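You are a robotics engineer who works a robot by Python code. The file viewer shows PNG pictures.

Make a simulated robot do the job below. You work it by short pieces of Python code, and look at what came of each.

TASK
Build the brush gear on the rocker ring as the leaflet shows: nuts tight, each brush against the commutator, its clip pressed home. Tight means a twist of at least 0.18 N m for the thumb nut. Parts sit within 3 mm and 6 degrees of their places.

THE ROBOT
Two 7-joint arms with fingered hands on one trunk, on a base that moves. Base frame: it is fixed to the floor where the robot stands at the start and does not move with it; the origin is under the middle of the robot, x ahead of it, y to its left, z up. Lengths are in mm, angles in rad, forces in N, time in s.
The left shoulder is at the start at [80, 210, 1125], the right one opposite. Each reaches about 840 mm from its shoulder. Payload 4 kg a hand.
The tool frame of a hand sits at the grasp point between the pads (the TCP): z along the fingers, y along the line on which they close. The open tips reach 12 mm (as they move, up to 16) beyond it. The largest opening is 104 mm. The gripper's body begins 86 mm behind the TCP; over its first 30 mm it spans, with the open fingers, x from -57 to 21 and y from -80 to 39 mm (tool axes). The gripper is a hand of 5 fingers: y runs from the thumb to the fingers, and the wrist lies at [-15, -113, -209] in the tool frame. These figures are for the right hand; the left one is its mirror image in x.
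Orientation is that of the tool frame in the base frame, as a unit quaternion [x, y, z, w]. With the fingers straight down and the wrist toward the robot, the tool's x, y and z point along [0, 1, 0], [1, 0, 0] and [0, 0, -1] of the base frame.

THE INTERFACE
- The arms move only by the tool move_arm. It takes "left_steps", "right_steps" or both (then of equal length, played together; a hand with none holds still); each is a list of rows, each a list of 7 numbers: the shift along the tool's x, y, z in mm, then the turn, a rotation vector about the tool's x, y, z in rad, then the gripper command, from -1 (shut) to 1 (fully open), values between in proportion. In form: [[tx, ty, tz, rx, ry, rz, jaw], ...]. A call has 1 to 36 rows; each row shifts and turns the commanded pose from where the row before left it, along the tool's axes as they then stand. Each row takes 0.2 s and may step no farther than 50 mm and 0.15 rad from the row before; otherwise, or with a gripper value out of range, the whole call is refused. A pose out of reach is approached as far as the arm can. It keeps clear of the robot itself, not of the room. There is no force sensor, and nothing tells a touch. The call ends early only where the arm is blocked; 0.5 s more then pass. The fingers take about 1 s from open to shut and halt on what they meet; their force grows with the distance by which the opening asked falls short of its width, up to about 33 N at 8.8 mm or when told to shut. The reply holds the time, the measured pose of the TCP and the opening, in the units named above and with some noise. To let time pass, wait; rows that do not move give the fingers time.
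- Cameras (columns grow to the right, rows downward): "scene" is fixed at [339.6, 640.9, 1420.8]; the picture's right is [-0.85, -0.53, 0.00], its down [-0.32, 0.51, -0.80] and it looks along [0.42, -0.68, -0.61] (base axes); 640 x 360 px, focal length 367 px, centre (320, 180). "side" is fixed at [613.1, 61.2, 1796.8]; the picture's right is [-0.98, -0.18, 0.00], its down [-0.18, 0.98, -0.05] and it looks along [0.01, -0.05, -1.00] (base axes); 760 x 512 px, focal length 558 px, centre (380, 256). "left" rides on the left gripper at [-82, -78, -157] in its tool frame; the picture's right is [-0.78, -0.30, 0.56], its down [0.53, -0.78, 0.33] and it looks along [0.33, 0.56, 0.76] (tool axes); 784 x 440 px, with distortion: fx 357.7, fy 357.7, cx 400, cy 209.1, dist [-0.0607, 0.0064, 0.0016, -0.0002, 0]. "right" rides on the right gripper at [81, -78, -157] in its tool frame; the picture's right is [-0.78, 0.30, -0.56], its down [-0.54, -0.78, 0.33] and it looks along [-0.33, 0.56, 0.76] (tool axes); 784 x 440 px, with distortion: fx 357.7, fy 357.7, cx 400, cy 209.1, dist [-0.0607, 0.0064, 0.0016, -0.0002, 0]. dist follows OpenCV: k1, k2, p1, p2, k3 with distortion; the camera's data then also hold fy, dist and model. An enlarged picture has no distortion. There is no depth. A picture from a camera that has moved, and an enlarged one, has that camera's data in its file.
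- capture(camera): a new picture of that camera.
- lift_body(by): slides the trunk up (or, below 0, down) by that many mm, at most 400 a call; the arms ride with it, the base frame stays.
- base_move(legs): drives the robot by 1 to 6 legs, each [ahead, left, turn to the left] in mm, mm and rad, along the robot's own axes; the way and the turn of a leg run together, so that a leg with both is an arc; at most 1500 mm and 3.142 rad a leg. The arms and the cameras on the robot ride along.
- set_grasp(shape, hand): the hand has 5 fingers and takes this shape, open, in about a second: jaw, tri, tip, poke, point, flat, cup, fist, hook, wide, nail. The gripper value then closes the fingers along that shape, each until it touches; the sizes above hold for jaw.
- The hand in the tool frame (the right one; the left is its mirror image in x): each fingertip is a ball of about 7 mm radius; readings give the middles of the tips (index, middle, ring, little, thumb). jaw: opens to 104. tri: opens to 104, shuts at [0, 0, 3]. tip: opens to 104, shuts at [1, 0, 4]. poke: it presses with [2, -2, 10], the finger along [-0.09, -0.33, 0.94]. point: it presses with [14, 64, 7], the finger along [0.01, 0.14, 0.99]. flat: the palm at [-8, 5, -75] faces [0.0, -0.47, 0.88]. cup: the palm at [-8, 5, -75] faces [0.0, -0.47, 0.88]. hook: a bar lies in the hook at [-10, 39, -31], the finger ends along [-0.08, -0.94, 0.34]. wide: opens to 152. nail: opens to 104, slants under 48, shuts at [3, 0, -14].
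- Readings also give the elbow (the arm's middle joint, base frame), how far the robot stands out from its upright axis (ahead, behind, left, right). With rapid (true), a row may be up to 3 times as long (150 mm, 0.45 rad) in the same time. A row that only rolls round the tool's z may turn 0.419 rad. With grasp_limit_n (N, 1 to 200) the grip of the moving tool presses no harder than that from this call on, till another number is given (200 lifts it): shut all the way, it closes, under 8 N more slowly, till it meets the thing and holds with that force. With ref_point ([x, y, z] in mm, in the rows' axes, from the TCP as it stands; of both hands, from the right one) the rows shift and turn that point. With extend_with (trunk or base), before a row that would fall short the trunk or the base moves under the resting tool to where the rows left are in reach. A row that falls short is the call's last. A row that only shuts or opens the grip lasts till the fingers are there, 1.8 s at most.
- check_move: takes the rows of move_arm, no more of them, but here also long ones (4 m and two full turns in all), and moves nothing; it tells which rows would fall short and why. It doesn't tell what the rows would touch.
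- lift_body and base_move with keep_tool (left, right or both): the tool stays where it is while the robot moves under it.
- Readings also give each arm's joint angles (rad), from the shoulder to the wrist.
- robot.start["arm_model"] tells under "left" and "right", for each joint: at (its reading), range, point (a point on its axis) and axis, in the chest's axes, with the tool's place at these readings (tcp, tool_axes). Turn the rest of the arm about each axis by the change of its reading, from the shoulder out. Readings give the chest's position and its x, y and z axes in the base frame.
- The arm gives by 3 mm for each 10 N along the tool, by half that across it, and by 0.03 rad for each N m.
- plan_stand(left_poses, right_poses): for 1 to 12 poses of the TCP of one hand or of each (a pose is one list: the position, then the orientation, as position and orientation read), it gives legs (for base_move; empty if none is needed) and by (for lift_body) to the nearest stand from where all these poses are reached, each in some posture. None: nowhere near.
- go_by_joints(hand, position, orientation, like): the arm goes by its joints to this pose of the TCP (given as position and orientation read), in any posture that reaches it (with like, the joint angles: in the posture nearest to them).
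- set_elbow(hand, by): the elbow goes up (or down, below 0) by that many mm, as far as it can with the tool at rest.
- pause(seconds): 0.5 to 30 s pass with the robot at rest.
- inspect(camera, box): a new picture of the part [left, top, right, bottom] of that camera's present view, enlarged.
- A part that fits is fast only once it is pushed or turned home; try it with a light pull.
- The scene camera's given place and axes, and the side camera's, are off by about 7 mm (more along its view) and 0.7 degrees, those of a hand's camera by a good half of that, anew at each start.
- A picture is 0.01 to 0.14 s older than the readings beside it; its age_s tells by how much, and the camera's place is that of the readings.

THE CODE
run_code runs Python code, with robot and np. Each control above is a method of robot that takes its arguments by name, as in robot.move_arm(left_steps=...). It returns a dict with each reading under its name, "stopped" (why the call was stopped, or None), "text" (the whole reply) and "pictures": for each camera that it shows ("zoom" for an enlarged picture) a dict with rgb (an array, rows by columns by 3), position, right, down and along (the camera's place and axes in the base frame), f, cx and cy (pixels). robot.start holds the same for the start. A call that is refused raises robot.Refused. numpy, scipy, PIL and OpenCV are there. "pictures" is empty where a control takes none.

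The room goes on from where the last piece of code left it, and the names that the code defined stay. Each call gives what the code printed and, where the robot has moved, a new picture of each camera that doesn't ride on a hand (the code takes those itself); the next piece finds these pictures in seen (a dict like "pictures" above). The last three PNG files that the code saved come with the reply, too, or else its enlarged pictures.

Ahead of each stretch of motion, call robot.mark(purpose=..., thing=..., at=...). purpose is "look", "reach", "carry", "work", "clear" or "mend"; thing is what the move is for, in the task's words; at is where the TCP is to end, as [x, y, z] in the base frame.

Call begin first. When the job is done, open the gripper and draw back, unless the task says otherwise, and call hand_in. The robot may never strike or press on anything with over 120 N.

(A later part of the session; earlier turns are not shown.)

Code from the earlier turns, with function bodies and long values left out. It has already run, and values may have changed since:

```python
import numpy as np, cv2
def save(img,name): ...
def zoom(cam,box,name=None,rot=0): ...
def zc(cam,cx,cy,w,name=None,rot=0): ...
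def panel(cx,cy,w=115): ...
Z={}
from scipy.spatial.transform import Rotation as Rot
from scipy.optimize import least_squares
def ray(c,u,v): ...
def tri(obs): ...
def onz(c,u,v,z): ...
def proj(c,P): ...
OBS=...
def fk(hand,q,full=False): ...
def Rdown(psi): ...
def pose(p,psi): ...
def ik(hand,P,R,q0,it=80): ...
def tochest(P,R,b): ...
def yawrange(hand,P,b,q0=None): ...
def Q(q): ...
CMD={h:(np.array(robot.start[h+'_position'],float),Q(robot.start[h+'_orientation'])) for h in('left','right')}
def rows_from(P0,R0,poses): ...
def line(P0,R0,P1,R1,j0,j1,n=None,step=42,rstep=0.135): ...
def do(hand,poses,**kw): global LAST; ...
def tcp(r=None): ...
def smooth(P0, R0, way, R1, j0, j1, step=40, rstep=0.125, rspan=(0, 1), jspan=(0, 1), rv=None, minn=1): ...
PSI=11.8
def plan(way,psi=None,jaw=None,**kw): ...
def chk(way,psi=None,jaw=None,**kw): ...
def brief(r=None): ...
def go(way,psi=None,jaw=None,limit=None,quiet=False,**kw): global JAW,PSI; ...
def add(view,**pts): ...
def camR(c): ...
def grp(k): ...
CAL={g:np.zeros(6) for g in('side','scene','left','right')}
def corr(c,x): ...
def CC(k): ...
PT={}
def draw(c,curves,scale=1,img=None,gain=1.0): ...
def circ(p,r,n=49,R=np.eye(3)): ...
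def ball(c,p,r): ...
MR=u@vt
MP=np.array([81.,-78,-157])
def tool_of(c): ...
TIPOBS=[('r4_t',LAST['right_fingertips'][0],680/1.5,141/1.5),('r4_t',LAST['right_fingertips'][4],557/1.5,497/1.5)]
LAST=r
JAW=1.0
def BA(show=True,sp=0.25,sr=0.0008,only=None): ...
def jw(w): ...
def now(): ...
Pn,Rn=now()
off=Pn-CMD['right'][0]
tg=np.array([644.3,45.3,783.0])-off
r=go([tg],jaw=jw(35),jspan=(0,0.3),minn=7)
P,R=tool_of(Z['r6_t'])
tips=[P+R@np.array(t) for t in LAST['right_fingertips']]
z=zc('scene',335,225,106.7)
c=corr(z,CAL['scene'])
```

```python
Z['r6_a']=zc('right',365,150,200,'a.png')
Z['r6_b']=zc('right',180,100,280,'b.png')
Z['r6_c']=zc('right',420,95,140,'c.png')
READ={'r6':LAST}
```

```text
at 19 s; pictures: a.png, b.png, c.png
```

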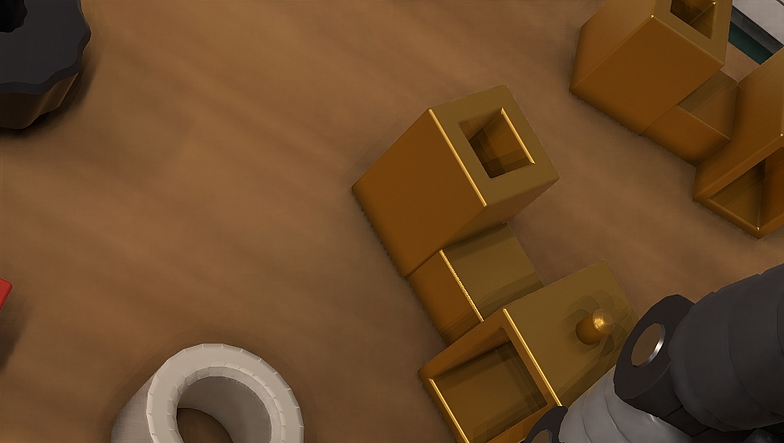

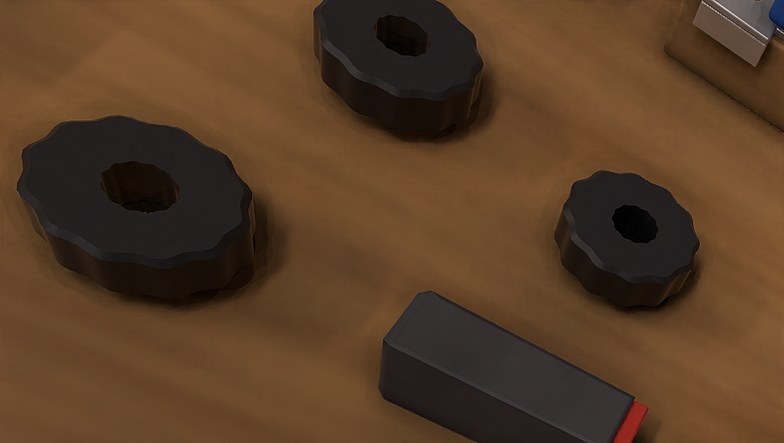

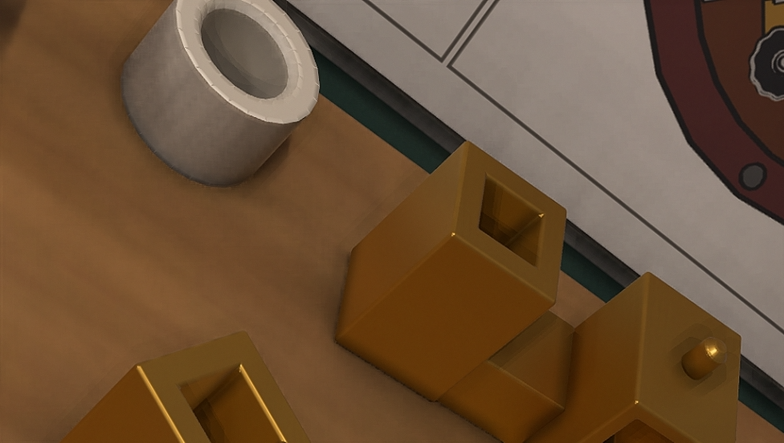

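```python
add('r6_a',sqB=(496,143),pinB=(599,321));add('r6_b',nutD=(140,186),nutC=(402,36),nutB=(635,223));add('r6_c',slD=(247,51),sqA=(511,220),pinA=(710,353))
BA(only=('sl','st','sq'))
BA(sp=1.5,sr=0.004,only=('sl','st','sq'))
Zsave={k:dict(v) for k,v in Z.items()}
TR={'r_':([457.1,-90.9,1071.0],[0.707,0.707,-0.001,-0.001]),'r2':([784.8,17.8,1070.9],[0.631,0.776,-0.001,0]),'r3':([645.2,44.6,822.1],[0.675,0.737,-0.002,0]),'r4':([645.5,44.9,822.1],[0.675,0.737,-0.003,0]),'r6':(LAST['right_position'],LAST['right_orientation'])}
for k in Z:
    if k[:2] in TR:
        P,q=TR[k[:2]];R=Q(q);Rc=R@MR;Z[k].update(position=np.array(P)+R@MP,right=Rc[:,0],down=Rc[:,1],along=Rc[:,2])
print('--- from TCP readings');BA(sr=0.001,only=('sl','st','sq'))
Z.update(Zsave)
```

```text
right [-0.79 -1.36 -0.45] [-0.09  0.04 -0.36] sd [0.64 0.74 1.92]
cost 45.4 view offs [3.705e-01 2.883e-01 6.469e-01 1.700e-03 1.100e-03 4.000e-04]
big res [('r2_a', 'sqA', [2.4, 0.4]), ('tip', [-2.8, 1.5]), ('tip', [3.3, -2.2])]
{'slA': [704.0, -2.7, 783.2], 'slB': [644.0, 45.2, 782.3], 'slC': [654.9, 100.9, 781.8], 'slD': [779.1, 114.4, 781.3], 'sqA': [775.4, 76.4, 793.6], 'sqB': [715.1, 93.0, 793.7], 'st1': [839.7, -106.2, 845.6], 'st2': [901.8, -176.6, 846.0], 'st3': [830.5, -238.7, 846.8], 'st4': [768.8, -168.7, 845.9], 'sqC': [660.3, 280.8, 792.9], 'sqD': [671.2, 338.7, 792.4]}
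right [-0.12 -0.61  0.66] [ 0.06 -0.11 -0.11] sd [0.8  0.91 2.09]
cost 29.2 view offs [0.7876 0.3226 0.9009 0.0032 0.0035 0.0013]
big res [('r_b1', 'slA', [2.1, -0.7]), ('tip', [-2.9, 1.0]), ('tip', [3.1, -1.2])]
{'slA': [704.7, -2.6, 781.7], 'slB': [644.6, 45.5, 781.0], 'slC': [655.7, 101.4, 780.8], 'slD': [780.0, 114.8, 780.4], 'sqA': [776.4, 76.6, 792.4], 'sqB': [716.0, 93.2, 792.5], 'st1': [840.7, -106.5, 843.5], 'st2': [902.9, -177.2, 843.5], 'st3': [831.4, -239.4, 844.0], 'st4': [769.6, -169.1, 843.5], 'sqC': [661.2, 281.3, 792.6], 'sqD': [672.2, 339.2, 792.3]}
--- from TCP readings
right [-0.28 -0.99  0.25] [-0.02 -0.12 -0.31] sd [0.64 0.75 1.92]
cost 38.4 view offs [2.186e-01 2.432e-01 3.506e-01 1.000e-03 1.800e-03 3.000e-04]
big res [('r2_a', 'sqA', [2.2, 0.4]), ('tip', [-2.2, 1.1]), ('tip', [3.3, -1.7])]
{'slA': [705.2, -3.2, 780.4], 'slB': [644.8, 44.9, 779.8], 'slC': [655.8, 101.0, 779.4], 'slD': [780.6, 114.7, 779.0], 'sqA': [776.9, 76.5, 791.3], 'sqB': [716.3, 93.1, 791.3], 'st1': [841.8, -107.3, 842.6], 'st2': [904.4, -178.1, 842.7], 'st3': [832.7, -240.6, 843.3], 'st4': [770.6, -170.2, 842.8], 'sqC': [661.0, 281.8, 791.2], 'sqD': [671.9, 340.0, 790.7]}
at 19 s; pictures: none, as the robot has not moved
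```

```python
BA(show=False,sp=0.6,sr=0.002)
def grip(j,limit=None,n=1):
    global JAW,LAST
    kw={'grasp_limit_n':limit} if limit else {}
    r=robot.move_arm(right_steps=[[0,0,0,0,0,0,j]]*n,**kw);LAST=r;JAW=j
    print('grip w',r['right_width'],np.array(r['right_fingertips'])[[0,1,4]].tolist(),r['stopped']);return r
go([CMD['right'][0]+[2,0.3,-4.5]],minn=2)
grip(-1,12)
Z['r7_t']=zc('right',400,280,160,'a.png');READ['r7']=LAST;brief()
```

```text
t 20.0 P [645.8  45.4 779.7] err [-1.7 -2.1  1.7] rot err deg [-0.08  0.08  0.11] w 36.6 tips [8.1, 25.0, 3.7] [-0.5, -25.8, 2.6] elbow [435.2, -212.0, 828.1] q [-1.67 -0.06  0.73  2.12 -0.52 -1.71  0.9 ]
grip w 18.2 [[8.9, 13.2, 3.9], [-8.5, 10.2, 4.3], [-0.5, -22.7, 4.1]] None
t 21.1 P [647.4  45.  779.7] err [-0.1 -2.5  1.7] rot err deg [-0.08  0.08 -0.06] w 18.2 tips [8.9, 13.2, 3.9] [-0.5, -22.7, 4.1] elbow [435.2, -212.0, 828.1] q [-1.67 -0.06  0.73  2.12 -0.52 -1.71  0.9 ]
at 21 s; pictures: scene, side, a.png
```

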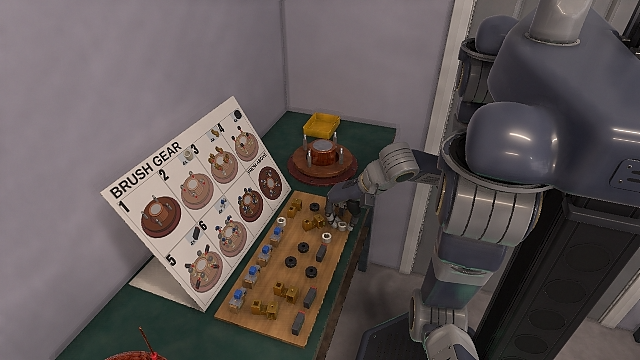

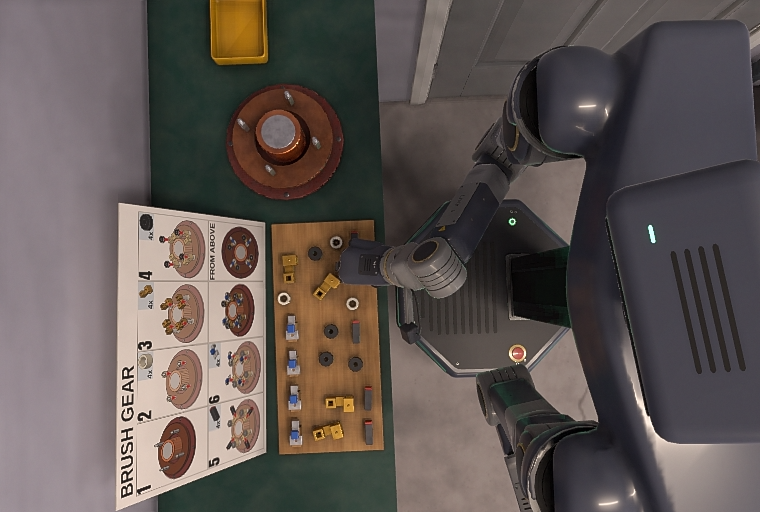

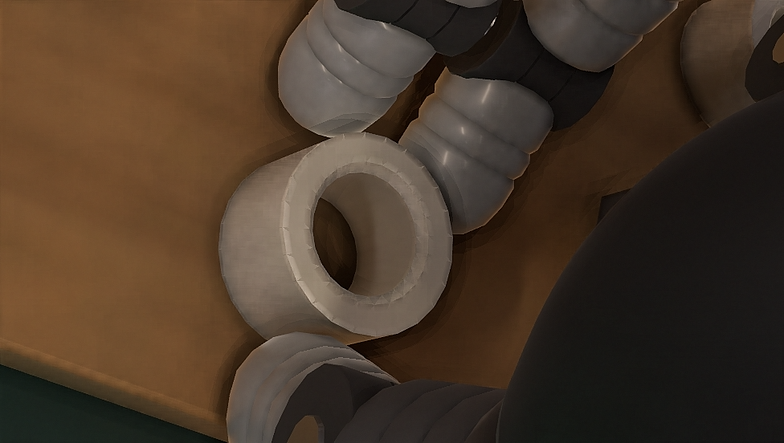

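```python
def cur(): return CMD['right'][0].copy()
def above(part_tool,target,psi):
    return np.array(target,float)-Rdown(psi)@np.array(part_tool,float)
def offs(): return tcp()[0]-cur()
tg=above([0,-4.7,0],[831.5,-239.4,871],-4)
way=[cur()+[0,0,60],(740,-90,895),tg+[0,0,22],tg]
r=chk(way,-4,rspan=(0.2,0.8))
if 'every row is in reach' in r['text']:
    robot.mark(purpose='carry',thing='first sleeve onto its stud',at=[836,-239,808])
    go(way,-4,rspan=(0.2,0.8))
    Z['r8_w']=zc('right',330,250,480,'a.png');READ['r8']=LAST
    Z['r8_t']=zc('right',370,290,180,'b.png')
    print(tool_of(Z['r8_t'])[0])
```

```text
13 every row is in reach
t 24.2 P [ 834.8 -243.6  871.9] err [-1.4 -3.9  0.9] rot err deg [-0.23  0.25  0.03] w 4.6 tips [10.0, 7.6, 4.5] [-2.5, -17.2, 2.7] elbow [580.2, -74.3, 880.6] q [-0.33  0.65  0.99  1.99 -0.27 -1.74 -0.58]
[ 835.08133838 -243.4195322   869.33201201]
at 24 s; pictures: scene, side, a.png, b.png
```

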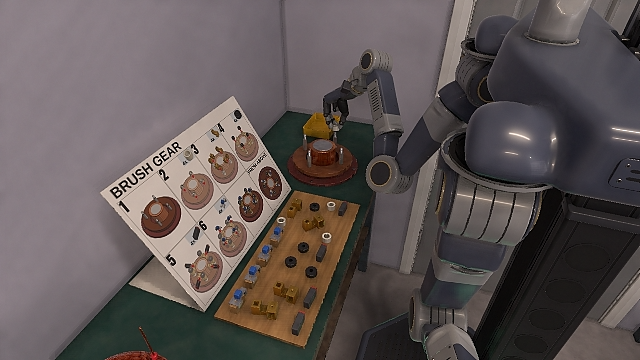

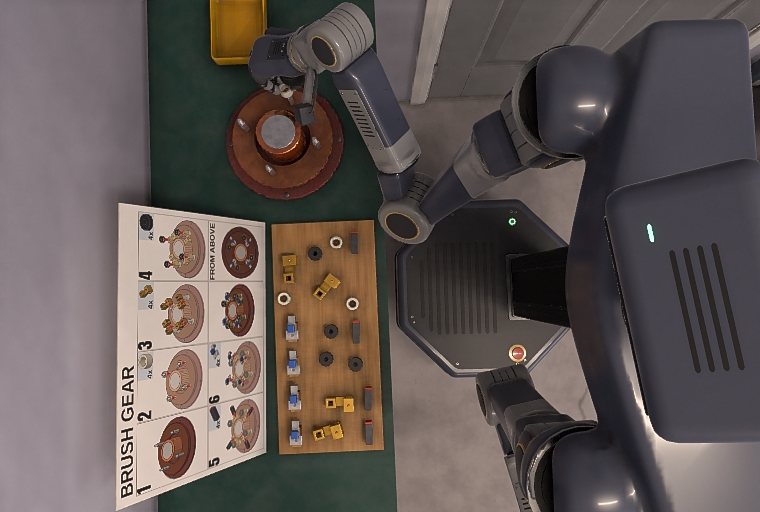

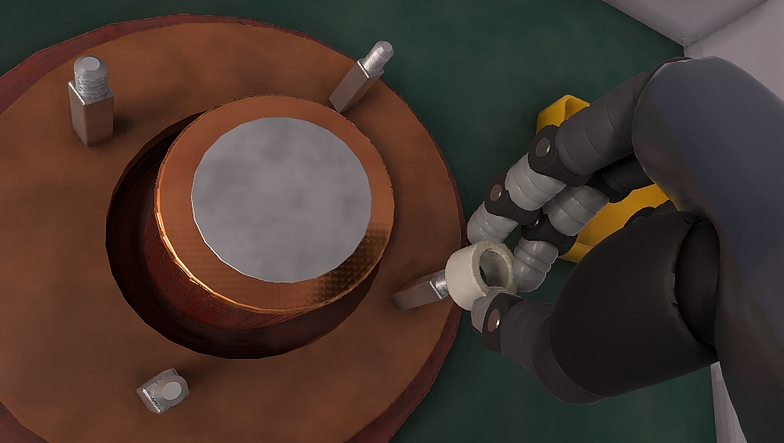

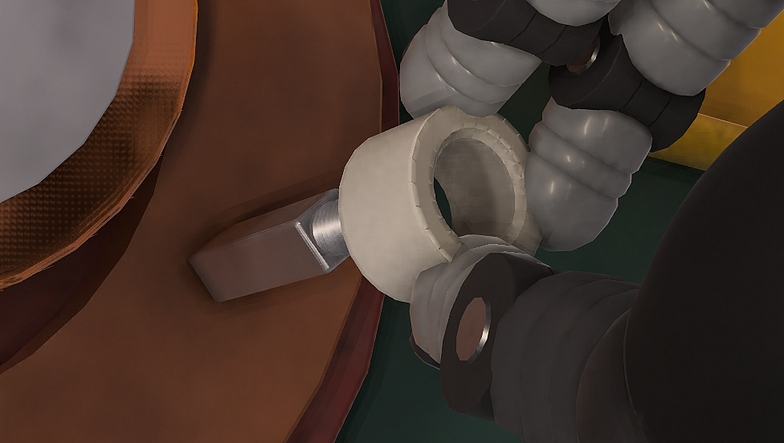

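```python
print(LAST['right_fingertips'])
Z['c_8']=zc('scene',335,122,70,'a.png');Z['s_8']=zc('side',287,95,90,'b.png')
Z['r8_z']=zc('right',395,285,130)
save(draw(CC('r8_z'),[],gain=1.5),'c.png')
```

```text
[[10.0, 7.6, 4.5], [-10.1, 2.1, 3.3], [-25.0, -4.6, -64.7], [-36.6, -5.2, -71.6], [-2.5, -17.2, 2.7]]
at 24 s; pictures: a.png, b.png, c.png
```

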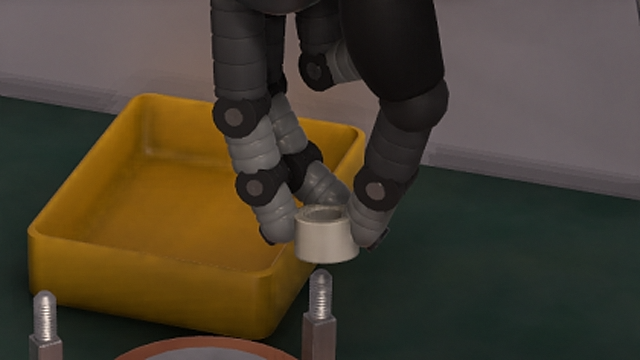

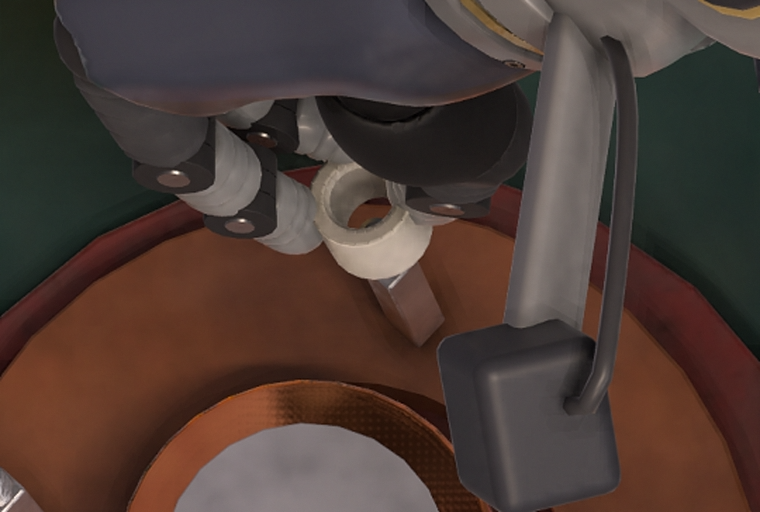

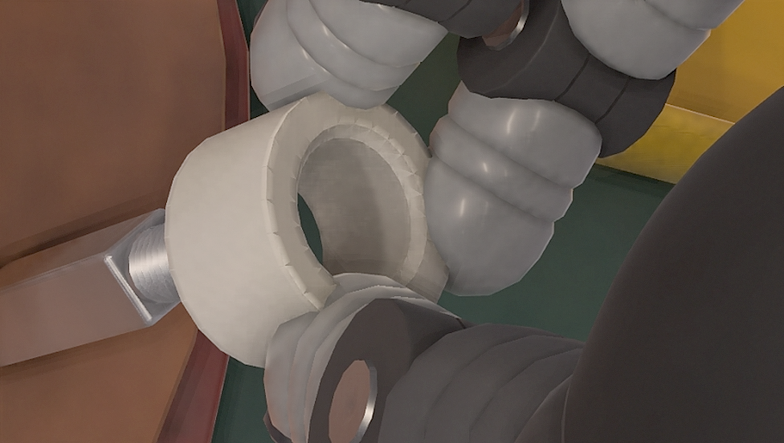

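```python
from scipy.ndimage import map_coordinates,gaussian_filter
def prep(c,sg=1.0):
    im=(c['rgb'].astype(np.float32)/255.)**0.7*255
    return np.stack([gaussian_filter(im[...,k],sg) for k in range(3)],2)
def seg(a,b,n=8,trim=0.08): return np.array(a)+np.outer(np.linspace(trim,1-trim,n),np.array(b,float)-a)
def efit(cams,model,x0,sig,sched=(12,8,5,3,2),minG=2.0,masks=None,verbose=True,xp=None):
    x=np.array(x0,float);sig=np.array(sig,float);xp=np.array(x0 if xp is None else xp,float);ims=[prep(c) for c in cams]
    for s in sched:
        M=[];xv=x.copy()
        for ci,(c,im) in enumerate(zip(cams,ims)):
            cur_=model(x,c,xv);UV=[proj(c,k) for k in cur_]
            uv=np.vstack(UV);tn=np.vstack([np.gradient(k,axis=0) for k in UV]);tn/=np.linalg.norm(tn,axis=1,keepdims=True)+1e-9;nm=tn[:,::-1]*[1,-1]
            ts=np.arange(-s-1,s+1.01,0.25);pp=uv[:,None,:]+ts[None,:,None]*nm[:,None,:]
            prof=np.stack([map_coordinates(im[...,k],[pp[...,1]-.5,pp[...,0]-.5],order=1,mode='nearest') for k in range(3)],2)
            g=np.linalg.norm(prof[:,4:]-prof[:,:-4],axis=2);tc=ts[2:-2]
            pk=np.zeros_like(g);pk[:,1:-1]=g[:,1:-1]*((g[:,1:-1]>=g[:,2:])&(g[:,1:-1]>=g[:,:-2]))
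            sc=np.sqrt(pk)*np.exp(-0.5*(tc/(0.8*s))**2);j=sc.argmax(1);gg=pk[np.arange(len(j)),j]
            H,W=im.shape[:2];ok=(gg>minG)&(uv[:,0]>3)&(uv[:,0]<W-3)&(uv[:,1]>3)&(uv[:,1]<H-3)
            if masks and masks[ci] is not None: ok&=~masks[ci][np.clip(uv[:,1].astype(int),0,H-1),np.clip(uv[:,0].astype(int),0,W-1)]
            M.append((uv+tc[j][:,None]*nm,nm,ok,np.minimum(1,np.sqrt(gg/10))))
        def res(xx):
            out=[(((proj(c,np.vstack(model(xx,c,xv)))-m[0])*m[1]).sum(1)*m[3])[m[2]] for c,m in zip(cams,M)]
            return np.concatenate(out)
        fs=max(0.6,s/4)
        def f(xx):
            r=res(xx);return np.r_[np.sign(r)*fs*np.sqrt(np.log1p((r/fs)**2))/1.5,(xx-xp)/sig]
        sol=least_squares(f,x,x_scale=sig,diff_step=None,max_nfev=25);x=sol.x
    r=res(x)
    if verbose: print('fit n',len(r),'of',sum(len(m[2]) for m in M),'med',np.median(np.abs(r)).round(2),'inl',(np.abs(r)<1).mean().round(2))
    return x
def cyl_sil(c,p0,p1,r,n=8,trim=0.1):
    a=np.array(p1,float)-p0;a/=np.linalg.norm(a);d=c['position']-np.array(p0);d=d-a*(d@a);D=np.linalg.norm(d);d/=D;e=np.cross(a,d);k=r/D
    return [seg(p0+r*(k*d+s*np.sqrt(1-k*k)*e),p1+r*(k*d+s*np.sqrt(1-k*k)*e),n,trim) for s in(1,-1)]
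def arc(c,p,r,R,a0,a1,n=24):
    d=R.T@(c['position']-np.array(p));t=np.arctan2(d[1],d[0])+np.radians(np.linspace(a0,a1,n))
    return np.array(p)+r*np.stack([np.cos(t),np.sin(t),0*t],1)@R.T
def Rz(a): return Rot.from_euler('z',a,degrees=True).as_matrix()
def Rxy(a,b): return Rot.from_rotvec(np.radians([a,b,0])).as_matrix()
# ring: x=[cx,cy,z commutator top,yaw of stud 1,tiltx,tilty], D=dimensions
RD=dict(rs=66.7,lat=32.,half=4.3,hs=-1.0,hb=-40.,rt=3.6,ht=16.,rc=37.3,rg=28.,ri=48.)
def stud_frame(x,i,D=None):
    D=D or RD;R=Rxy(x[4],x[5])@Rz(x[3]-90*i);p=np.array(x[:3])+R@[D['rs'],0,0]
    return p,R@Rz(-np.degrees(np.arcsin(D['lat']/D['rs'])))   # x: outward brush axis
def ring_model(x,c,xv=None,D=None,studs=(0,1,2,3),zlo=None,discs=True):
    D=D or RD;xv=x if xv is None else xv;R0=Rxy(x[4],x[5]);C=np.array(x[:3]);out=[]
    if discs: out+=[circ(C,D['rg'],60,R0),arc(c,C,D['rc'],R0,100,260,30)]
    for i in studs:
        p,R=stud_frame(x,i,D);pv,Rv=stud_frame(xv,i);d=Rv.T@(c['position']-pv);h=D['half']
        sx,sy=np.sign(d[:2]);zl=D['hb'] if zlo is None else zlo
        L=lambda a,b,z:p+R@[a*h,b*h,z]
        if np.hypot(d[0],d[1])>25:
            out+=[seg(L(sx,-sy,zl),L(sx,-sy,D['hs']),12),seg(L(-sx,sy,zl),L(-sx,sy,D['hs']),12)] if min(abs(d[0]),abs(d[1]))>h else []
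            if zlo is None:
                if abs(d[0])>12: out.append(seg(L(sx,-1,zl),L(sx,1,zl),5))
                if abs(d[1])>12: out.append(seg(L(-1,sy,zl),L(1,sy,zl),5))
    return out
c=CC('r8_w');c2=CC('r8_t')
x=np.array([836.2,-173.2,831.5,86.1,0,0])
save(draw(c,ring_model(x,c)+[circ(stud_frame(x,i)[0]+[0,0,16],2) for i in range(4)],scale=1.5,gain=1.3),'a.png')
Z['r8_s1']=zc('right',145,175,130,'b.png');Z['r8_s4']=zc('right',185,352,130,'c.png');Z['r8_s2']=zc('right',310,162,130);Z['r8_c']=zc('right',255,240,260)
```

```text
at 24 s; pictures: a.png, b.png, c.png
```

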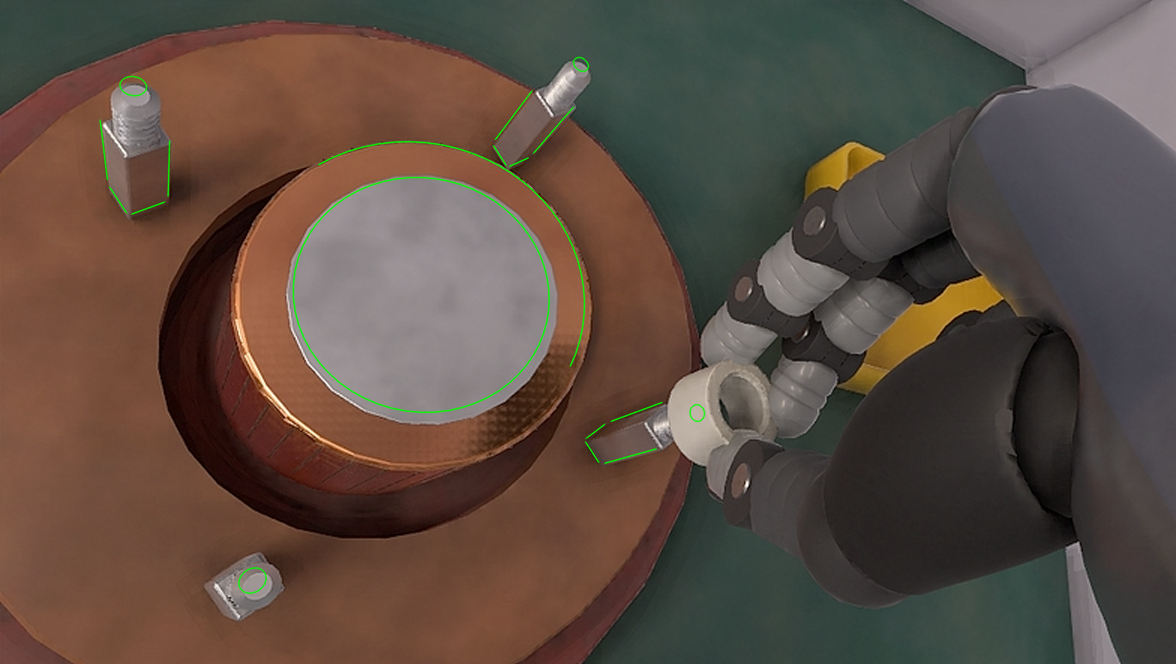

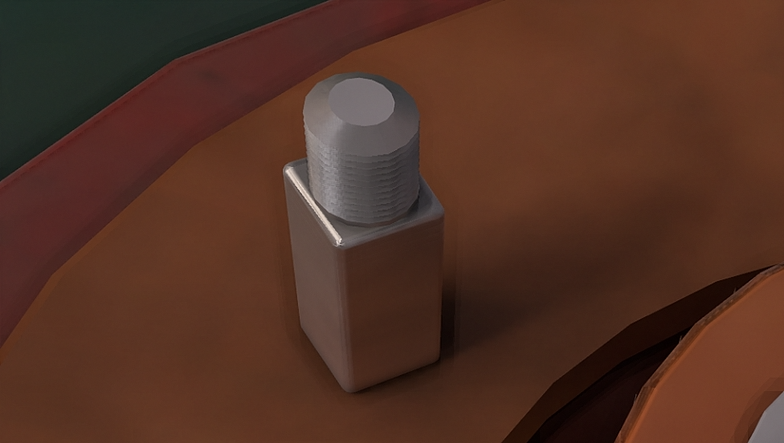

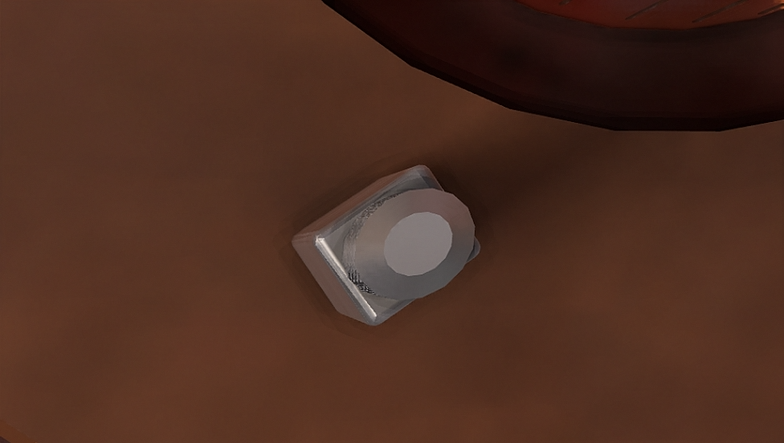

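```python
keys=['half','hs','hb','ht','rc','rg','lat','rf','hg']
RD.update(ht=14.5,rg=29.,rc=38.,rf=2.1,half=4.1,hg=0.3)
def ring_model(x,c,xv=None,D=None,studs=(0,1,2,3),zlo=None,discs=True,tops=None):
    D=D or RD;xv=x if xv is None else xv;R0=Rxy(x[4],x[5]);C=np.array(x[:3]);out=[]
    if discs: out+=[circ(C+R0@[0,0,D['hg']],D['rg'],60,R0),arc(c,C,D['rc'],R0,110,250,30)]
    for i in (studs if tops is None else tops):
        p,R=stud_frame(x,i,D);out.append(circ(p+R@[0,0,D['ht']],D['rf'],13,R))
    for i in studs:
        p,R=stud_frame(x,i,D);pv,Rv=stud_frame(xv,i);d=Rv.T@(c['position']-pv);h=D['half']
        sx,sy=np.sign(d[:2]);zl=D['hb'] if zlo is None else zlo
        L=lambda a,b,z:p+R@[a*h,b*h,z]
        k=1-0.2/4
        if np.hypot(d[0],d[1])>40:
            if min(abs(d[0]),abs(d[1]))>5: out+=[seg(L(sx*k,-sy*k,zl),L(sx*k,-sy*k,D['hs']),12),seg(L(-sx*k,sy*k,zl),L(-sx*k,sy*k,D['hs']),12)]
            if zlo is None:
                if abs(d[0])>12: out.append(seg(L(sx,-1,zl),L(sx,1,zl),5,0.2))
                if abs(d[1])>12: out.append(seg(L(-1,sy,zl),L(1,sy,zl),5,0.2))
    return out
def m2(x,c,xv): return ring_model(x[:6],c,xv[:6],dict(RD,**dict(zip(keys,x[6:]))))
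x0=np.r_[836.2,-173.7,831.5,86.1,0,0,[RD[k] for k in keys]]
cams=[CC(k) for k in('r8_w',)]
x=efit(cams,m2,x0,[2,2,2,1,.3,.3]+[.3,.01,2,2,1,1,1,.2,.3],sched=(8,5,3))
cams=[CC(k) for k in('r8_s1','r8_s4','r8_s2','r8_c','r8_t')]
x=efit(cams,m2,x,[2,2,2,1,.3,.3]+[.3,.01,2,2,1,1,1,.2,.3],sched=(8,5,3,2))
print(x[:6].round(2),dict(zip(keys,x[6:].round(2))))
ims=[draw(c,m2(x,c,x),gain=1.3) for c in cams]
save(np.vstack([np.hstack([ims[0],ims[2]]),np.hstack([ims[3],ims[4]])]),'a.png');xr=x
```

```text
fit n 233 of 244 med 0.24 inl 0.94
fit n 354 of 1220 med 0.25 inl 0.92
[ 8.3561e+02 -1.7413e+02  8.3089e+02  8.6380e+01  1.1000e-01  1.0000e-02] {'half': np.float64(4.49), 'hs': np.float64(-1.0), 'hb': np.float64(-39.51), 'ht': np.float64(15.14), 'rc': np.float64(38.15), 'rg': np.float64(29.62), 'lat': np.float64(31.69), 'rf': np.float64(2.16), 'hg': np.float64(0.23)}
at 24 s; pictures: a.png
```

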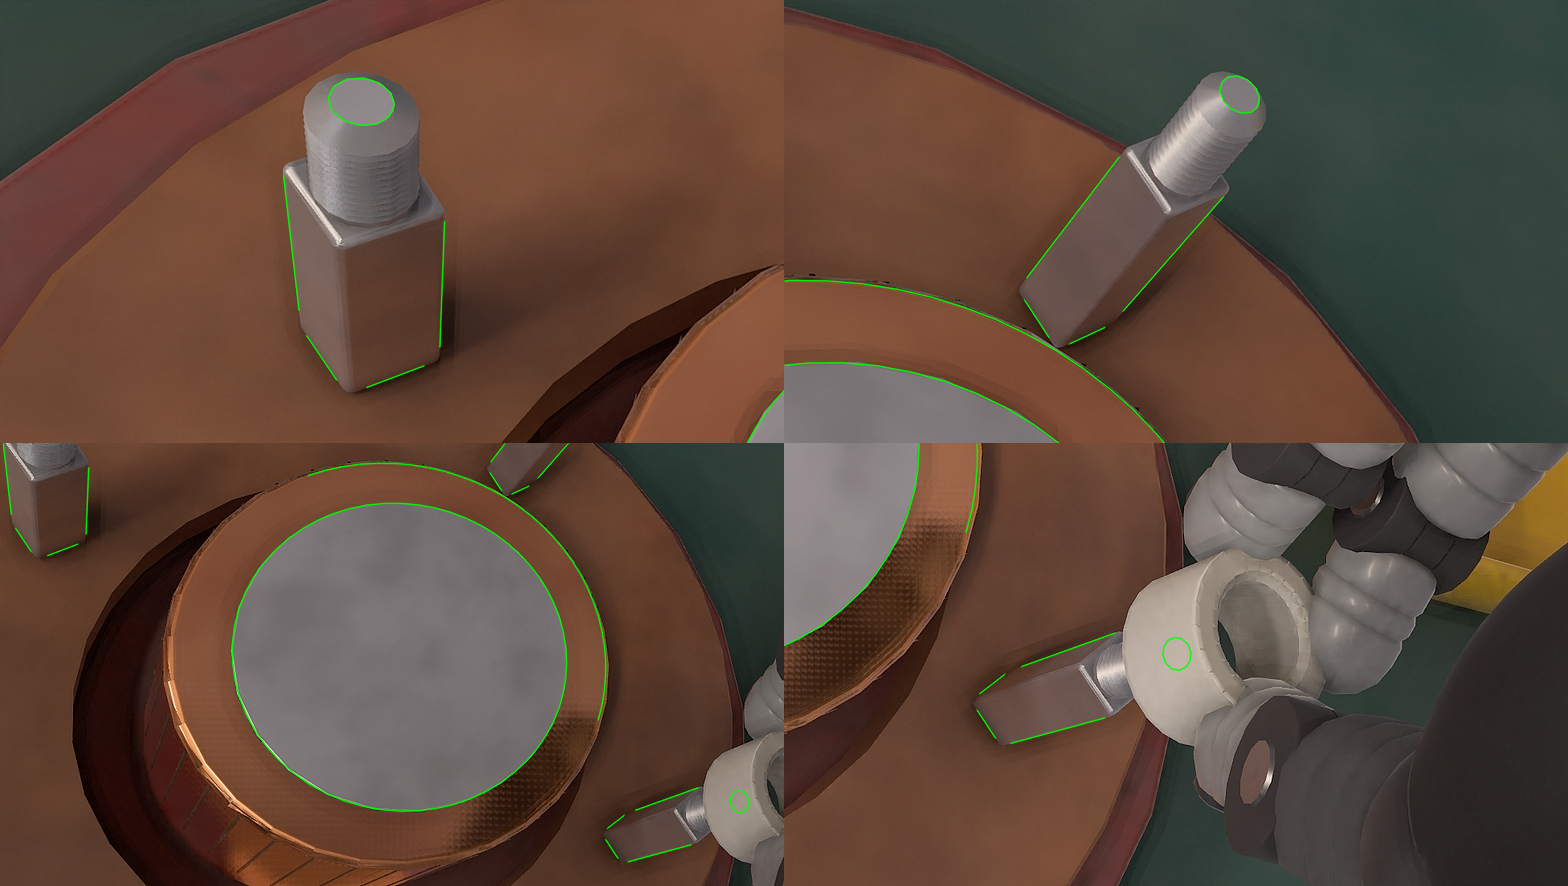

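```python
np.set_printoptions(suppress=True,linewidth=160)
RD.update({k:float(v) for k,v in zip(keys,xr[6:])});RING=xr[:6].copy();RING[4:]=0
SD=dict(ro=11.,ri=6.9,h=14.,ch=0.6,ci=0.7)
def sleeve_model(x,c,xv=None,D=None):
    D=D or SD;R=Rxy(x[3],x[4]);p=np.array(x[:3]);a=R[:,2]   # p: centre of the top face
    return [arc(c,p-a*D['ch']*0.5,D['ro']-D['ch']*0.3,R,100,260,24),arc(c,p,D['ro']-D['ch'],R,-80,80,20),arc(c,p-a*D['ci'],D['ri'],R,100,260,20),arc(c,p,D['ri']+D['ci']*0.7,R,-70,70,16),
            arc(c,p-a*(D['h']-D['ch']*0.6),D['ro']-D['ch']*0.2,R,-80,80,24),arc(c,p-a*(D['h']-D['ci']),D['ri'],R,150,210,10)]+cyl_sil(c,p-a*D['ch'],p-a*(D['h']-D['ch']),D['ro'])
c=CC('r3_a');ks=['ro','ri','h']
m=lambda x,c,xv:sleeve_model(x[:5],c,None,dict(SD,**dict(zip(ks,x[5:]))))
x=efit([c],m,np.r_[PT['slB'],0,0,11,6.9,14],[1,1,.3,.3,.3,.5,.5,1],sched=(8,5,3,2));print(x.round(2));SD.update(dict(zip(ks,x[5:])))
i1=draw(c,m(x,c,x),gain=1.3)
c=CC('r8_z');p0=onz(c,358,215,868)
xs=efit([c],sleeve_model,np.r_[p0,14,3],[3,3,3,15,15],sched=(25,18,12,8,5,3,2));print(xs.round(2))
save(np.hstack([i1,draw(c,sleeve_model(xs,c),gain=1.3)]),'a.png')
bot=xs[:3]-Rxy(*xs[3:5])[:,2]*SD['h'];print('bottom',bot,'stud tip',stud_frame(xr[:6],2)[0]+[0,0,RD['ht']]);print(tool_of(Z['r8_z']))
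ims=[draw(CC(k),sleeve_model(xs,CC(k)),gain=1.2) for k in('c_8','s_8')];save(np.hstack([ims[0][:,150:500],ims[1][50:410,200:550]]),'b.png')
```

```text
fit n 122 of 130 med 0.38 inl 0.74
[644.07  44.77 781.62  -0.06  -0.08  11.2    6.51  13.35]
fit n 95 of 130 med 0.45 inl 0.79
[ 829.06 -238.98  871.01    7.12    7.37]
bottom [ 827.35153305 -237.32792502  857.88095389] stud tip [ 831.40422261 -240.70064165  845.90212128]
(array([ 835.08133838, -243.4195322 ,  869.33201201]), array([[ 0.06907758,  0.99760306, -0.00405361],
       [ 0.99760983, -0.06908386, -0.00143054],
       [-0.00170715, -0.0039451 , -0.99999076]]))
at 24 s; pictures: a.png, b.png
```

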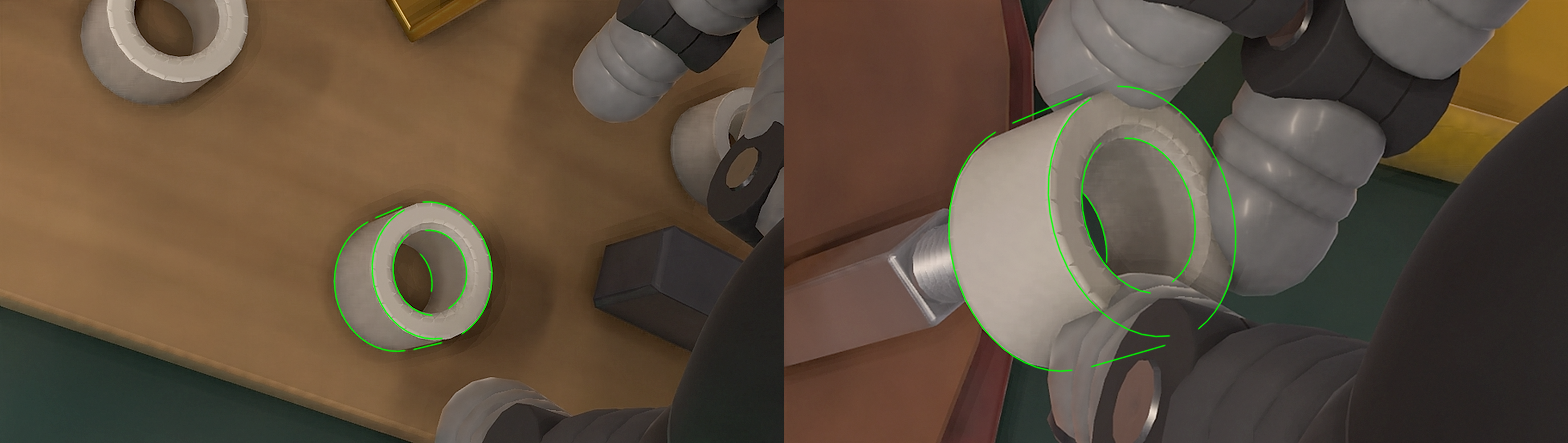

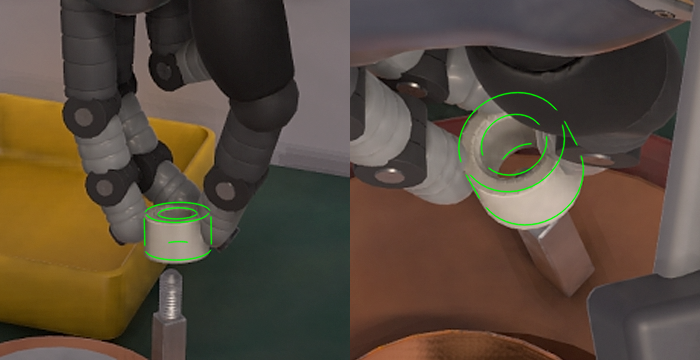

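```python
p=cur()+[4.0,-3.3,0]
go([p+[0,0,-5],p+[0,0,-21]],minn=5)
grip(-1,3,2)
Z['r9_t']=zc('right',370,290,180);save(draw(CC('r9_t'),[],gain=1.3),'a.png')
zc('scene',335,130,70,'b.png');brief()
```

```text
t 25.5 P [ 840.4 -245.6  848.6] err [ 0.2 -2.6 -1.4] rot err deg [-0.32  0.17  0.03] w 5.7 tips [8.8, 7.6, 4.1] [-1.3, -18.3, 3.0] elbow [568.4, -80.1, 872.6] q [-0.35  0.6   1.02  1.96 -0.23 -1.67 -0.56]
grip w 6.2 [[10.0, 8.7, 4.9], [-10.1, 2.1, 3.3], [1.6, -19.1, 2.9]] None
t 26.4 P [ 840.4 -245.8  848.7] err [ 0.2 -2.8 -1.3] rot err deg [-0.32  0.17  0.03] w 6.2 tips [10.0, 8.7, 4.9] [1.6, -19.1, 2.9] elbow [568.4, -80.1, 872.6] q [-0.35  0.6   1.02  1.96 -0.23 -1.67 -0.56]
at 26 s; pictures: scene, side, a.png, b.png
```

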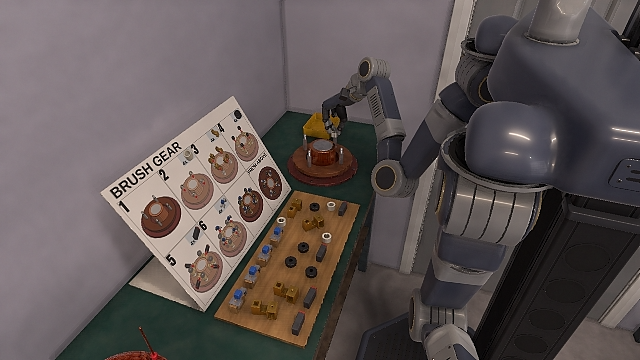

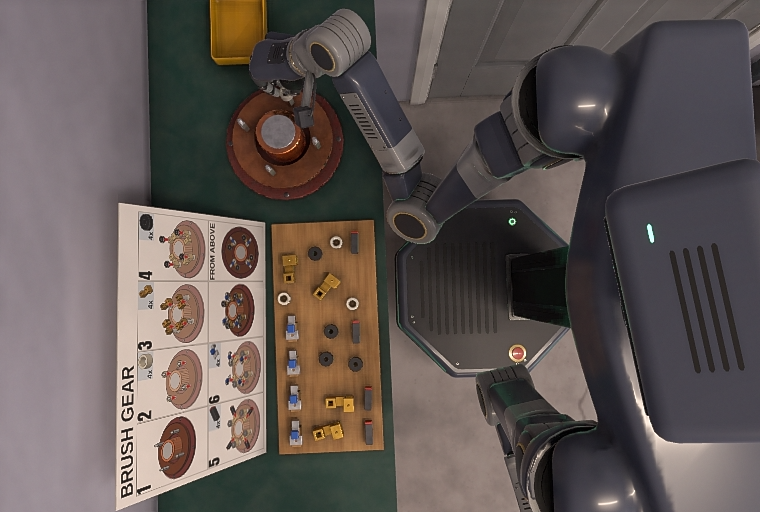

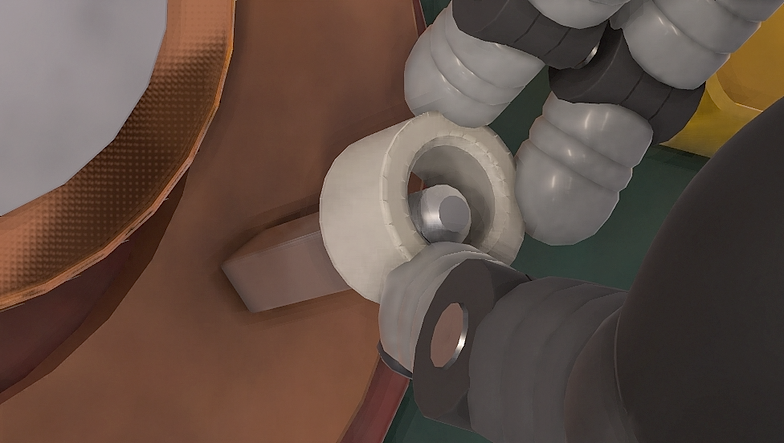

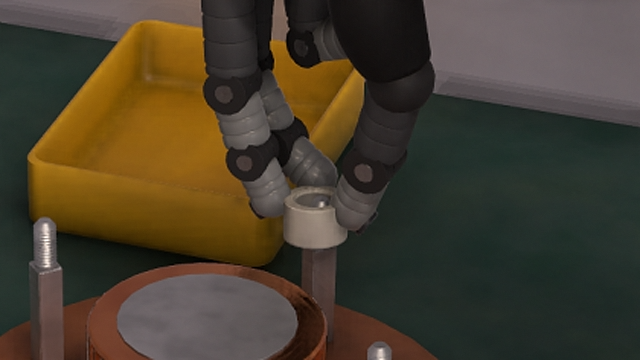

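```python
grip(jw(16.5),3,2)
Z['r10_t']=zc('right',370,290,180);save(draw(CC('r10_t'),[],gain=1.3),'a.png')
zc('scene',335,130,70,'b.png');brief()
```

```text
grip w 16.4 [[9.5, 15.6, 5.3], [-9.0, 14.3, 3.5], [-0.8, -18.8, 3.4]] None
t 27.9 P [ 840.1 -245.7  848.8] err [-0.1 -2.7 -1.2] rot err deg [-0.32  0.17  0.03] w 16.4 tips [9.5, 15.6, 5.3] [-0.8, -18.8, 3.4] elbow [568.4, -80.1, 872.6] q [-0.35  0.6   1.02  1.96 -0.23 -1.67 -0.56]
at 28 s; pictures: scene, side, a.png, b.png
```

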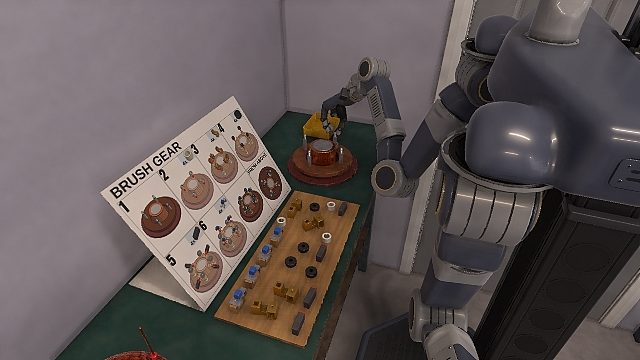

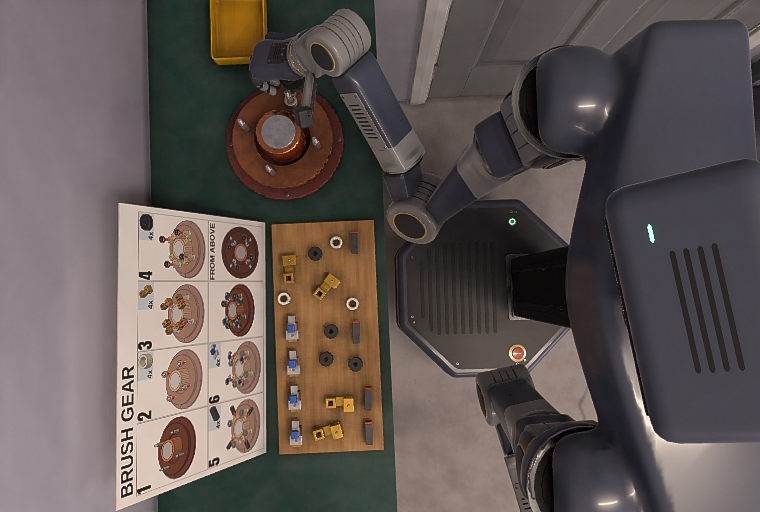

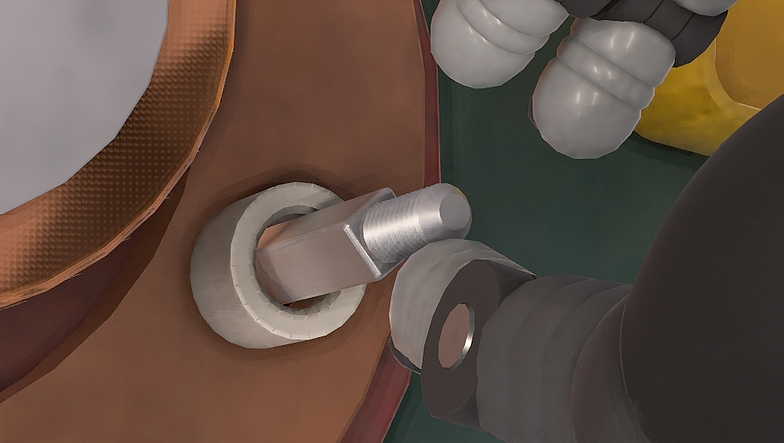

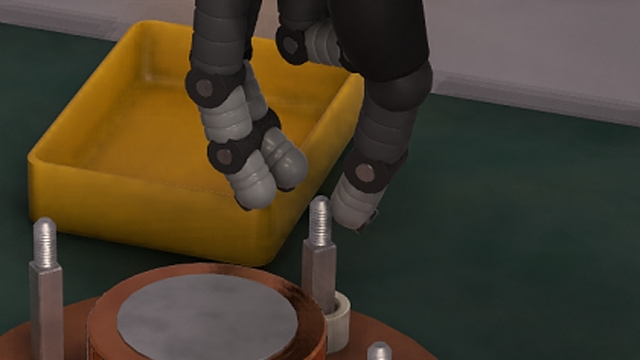

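```python
c=CC('r10_t');xr_=efit([c],lambda x,c,xv:ring_model(x,c,xv,studs=(2,),zlo=-20),RING,[1.5,1.5,1.5,.3,.2,.2],sched=(12,8,5,3,2))
p=stud_frame(xr_,2)[0];xs=efit([c],sleeve_model,np.r_[p+[0,0,RD['hb']+13.4],0,0],[1,1,1,3,3],sched=(8,5,3,2));print(xr_.round(2),p,xs.round(2))
TILT=np.array([-0.25,0.2,0.]);CMD['right']=(cur()+[-0.5,-2.7,0],Rxy(*TILT[:2])@Rdown(PSI))
def plan(way,psi=None,jaw=None,tilt=(0,0),rspan=(0,1),**kw):
    P0,R0=CMD['right'];psi=PSI if psi is None else psi;jaw=JAW if jaw is None else jaw
    t0=TILT[:2];t1=t0 if tilt is None else np.array(tilt,float)
    tot=np.hypot(np.radians(psi-PSI),np.linalg.norm(np.radians(t1-t0)))
    ps=smooth(P0,R0,way,None,JAW,jaw,rv=np.array([0,0,tot]),rspan=rspan,**kw);n=len(ps);out=[]
    for i,(P,_,j) in enumerate(ps):
        s=np.clip(((i+1)/n-rspan[0])/(rspan[1]-rspan[0]),0,1)
        out.append((P,Rxy(*(t0+(t1-t0)*s))@Rdown(PSI+(psi-PSI)*s),j))
    return out,psi,jaw,t1
def chk(way,psi=None,jaw=None,**kw):
    ps=plan(way,psi,jaw,**kw)[0];r=robot.check_move(right_steps=rows_from(*CMD['right'],ps[:36]));ok='every row is in reach' in r['text']
    if not ok: print(len(ps),r['text'])
    return ok
def go(way,psi=None,jaw=None,limit=None,quiet=False,tilt=None,check=True,**kw):
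    global JAW,PSI,TILT
    if check and not chk(way,psi,jaw,tilt=tilt,**kw): raise RuntimeError('not in reach')
    ps,psi,jaw,t1=plan(way,psi,jaw,tilt=tilt,**kw)
    # keep jaw changes at 3 mm or more a row
    last=JAW;out=[]
    for P,R,j in ps:
        if abs(j-jaw)<0.07: j=jaw
        if abs(j-last)>=0.07 or j==jaw: last=j
        out.append((P,R,last))
    for i in range(0,len(out),36):
        r=do('right',out[i:i+36],**({'grasp_limit_n':limit} if limit else {}))
        if r['stopped']: print(r['text']);break
    JAW,PSI,TILT=jaw,psi,np.r_[t1,0]
    if not quiet: brief()
    if r['stopped']: raise RuntimeError('stopped')
    return r
tg=above([0,-1.8,0],[*PT['slC'][:2],800],-4)
robot.mark(purpose='reach',thing='second sleeve',at=[tg[0],tg[1],778])
go([cur()+[-2,0,50],(740,-60,890),tg+[0,0,45],tg],-4,jw(32),jspan=(0,0.25),tilt=(0,0))
NV=[10]
def shot(u=370,v=290,w=180,name='a.png',gain=1.3):
    NV[0]+=1;k='r%d'%NV[0];Z[k]=zc('right',u,v,w);READ[k]=LAST
    if name: save(draw(CC(k),[],gain=gain),name)
    return CC(k)
def fit_sleeve_board(c,p0):
    xs=efit([c],sleeve_model,np.r_[p0[:2],781,0,0],[3,3,1,.3,.3],sched=(20,14,8,5,3,2));P,R=tool_of(Z['r%d'%NV[0]])
    print('sleeve',xs.round(2),'in tool',(R.T@(xs[:3]-P)).round(2));return xs,R.T@(xs[:3]-P)
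c=shot(name=None);xs,t=fit_sleeve_board(c,PT['slC']);save(draw(c,sleeve_model(xs,c),gain=1.3),'a.png')
```

```text
fit n 51 of 127 med 0.2 inl 0.92
fit n 103 of 130 med 0.64 inl 0.68
[ 835.55 -175.2   831.91   86.42    0.01   -0.02] [ 831.38656545 -241.76475378  831.90283149] [ 830.99 -241.76  805.77   -0.8    -0.68]
t 31.3 P [655.5 101.1 800.2] err [-1.7  0.3  0.2] rot err deg [ 0.16 -0.17 -0.13] w 32.1 tips [9.4, 24.2, 3.5] [0.1, -23.9, 2.8] elbow [411.8, -116.6, 834.4] q [-1.56  0.28  0.64  1.92 -0.78 -1.77  0.89]
fit n 124 of 130 med 0.5 inl 0.75
sleeve [654.92 101.63 781.41  -0.11  -0.13] in tool [-0.27 -2.02 18.23]
at 31 s; pictures: scene, side, a.png
```

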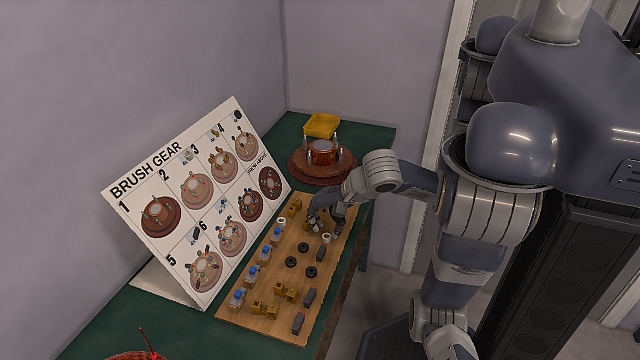

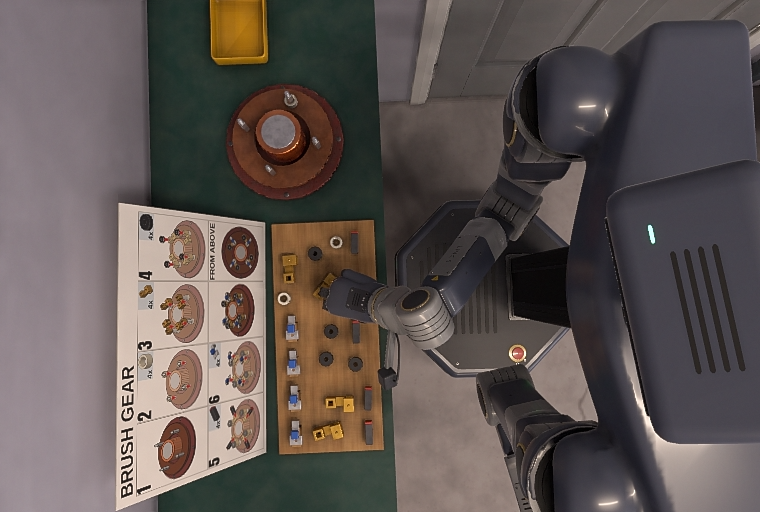

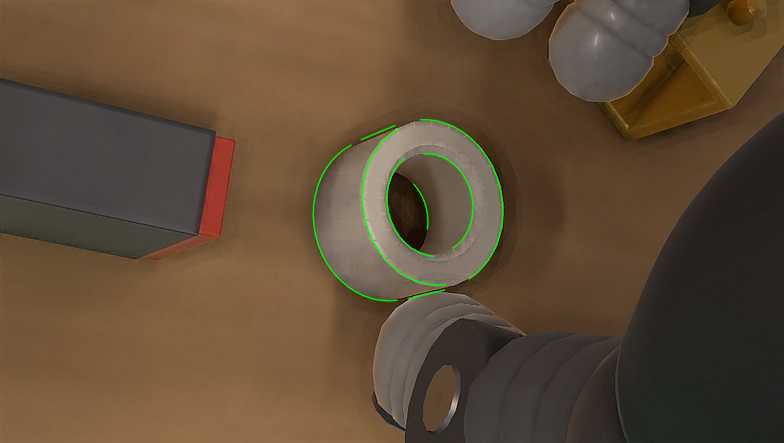

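```python
def rel(dt):  # shift along the tool's axes
    return cur()+CMD['right'][1]@np.array(dt,float)
go([rel([t[0],t[1]+1.8,t[2]+1.2])],minn=4)
grip(jw(12.5),4)
c=shot(name=None);P,R=tool_of(Z['r%d'%NV[0]])
def fit_held_sleeve(c,t0=(0,-2,-1)):
    P,R=tool_of(Z['r%d'%NV[0]])
    xs=efit([c],sleeve_model,np.r_[P+R@np.array(t0),0,0],[2,2,1,4,4],sched=(20,14,8,5,3,2));print('sleeve',xs.round(2),'in tool',(R.T@(xs[:3]-P)).round(2));return xs,R.T@(xs[:3]-P)
xs,t=fit_held_sleeve(c);save(draw(c,sleeve_model(xs,c),gain=1.3),'a.png')
```

```text
t 32.6 P [655.6 102.7 782.1] err [-1.3  2.1  1.5] rot err deg [ 0.24 -0.09 -0.05] w 32.1 tips [9.4, 24.2, 3.5] [0.1, -23.9, 2.8] elbow [418.6, -130.4, 830.0] q [-1.57  0.23  0.64  1.89 -0.75 -1.74  0.95]
grip w 15.9 [[9.2, 14.7, 3.4], [-8.1, 13.8, 4.0], [-0.3, -15.4, 3.3]] None
fit n 116 of 130 med 0.37 inl 0.78
sleeve [654.53 102.17 781.65  -3.66   1.15] in tool [ 1.17 -0.67 -1.64]
at 34 s; pictures: scene, side, a.png
```

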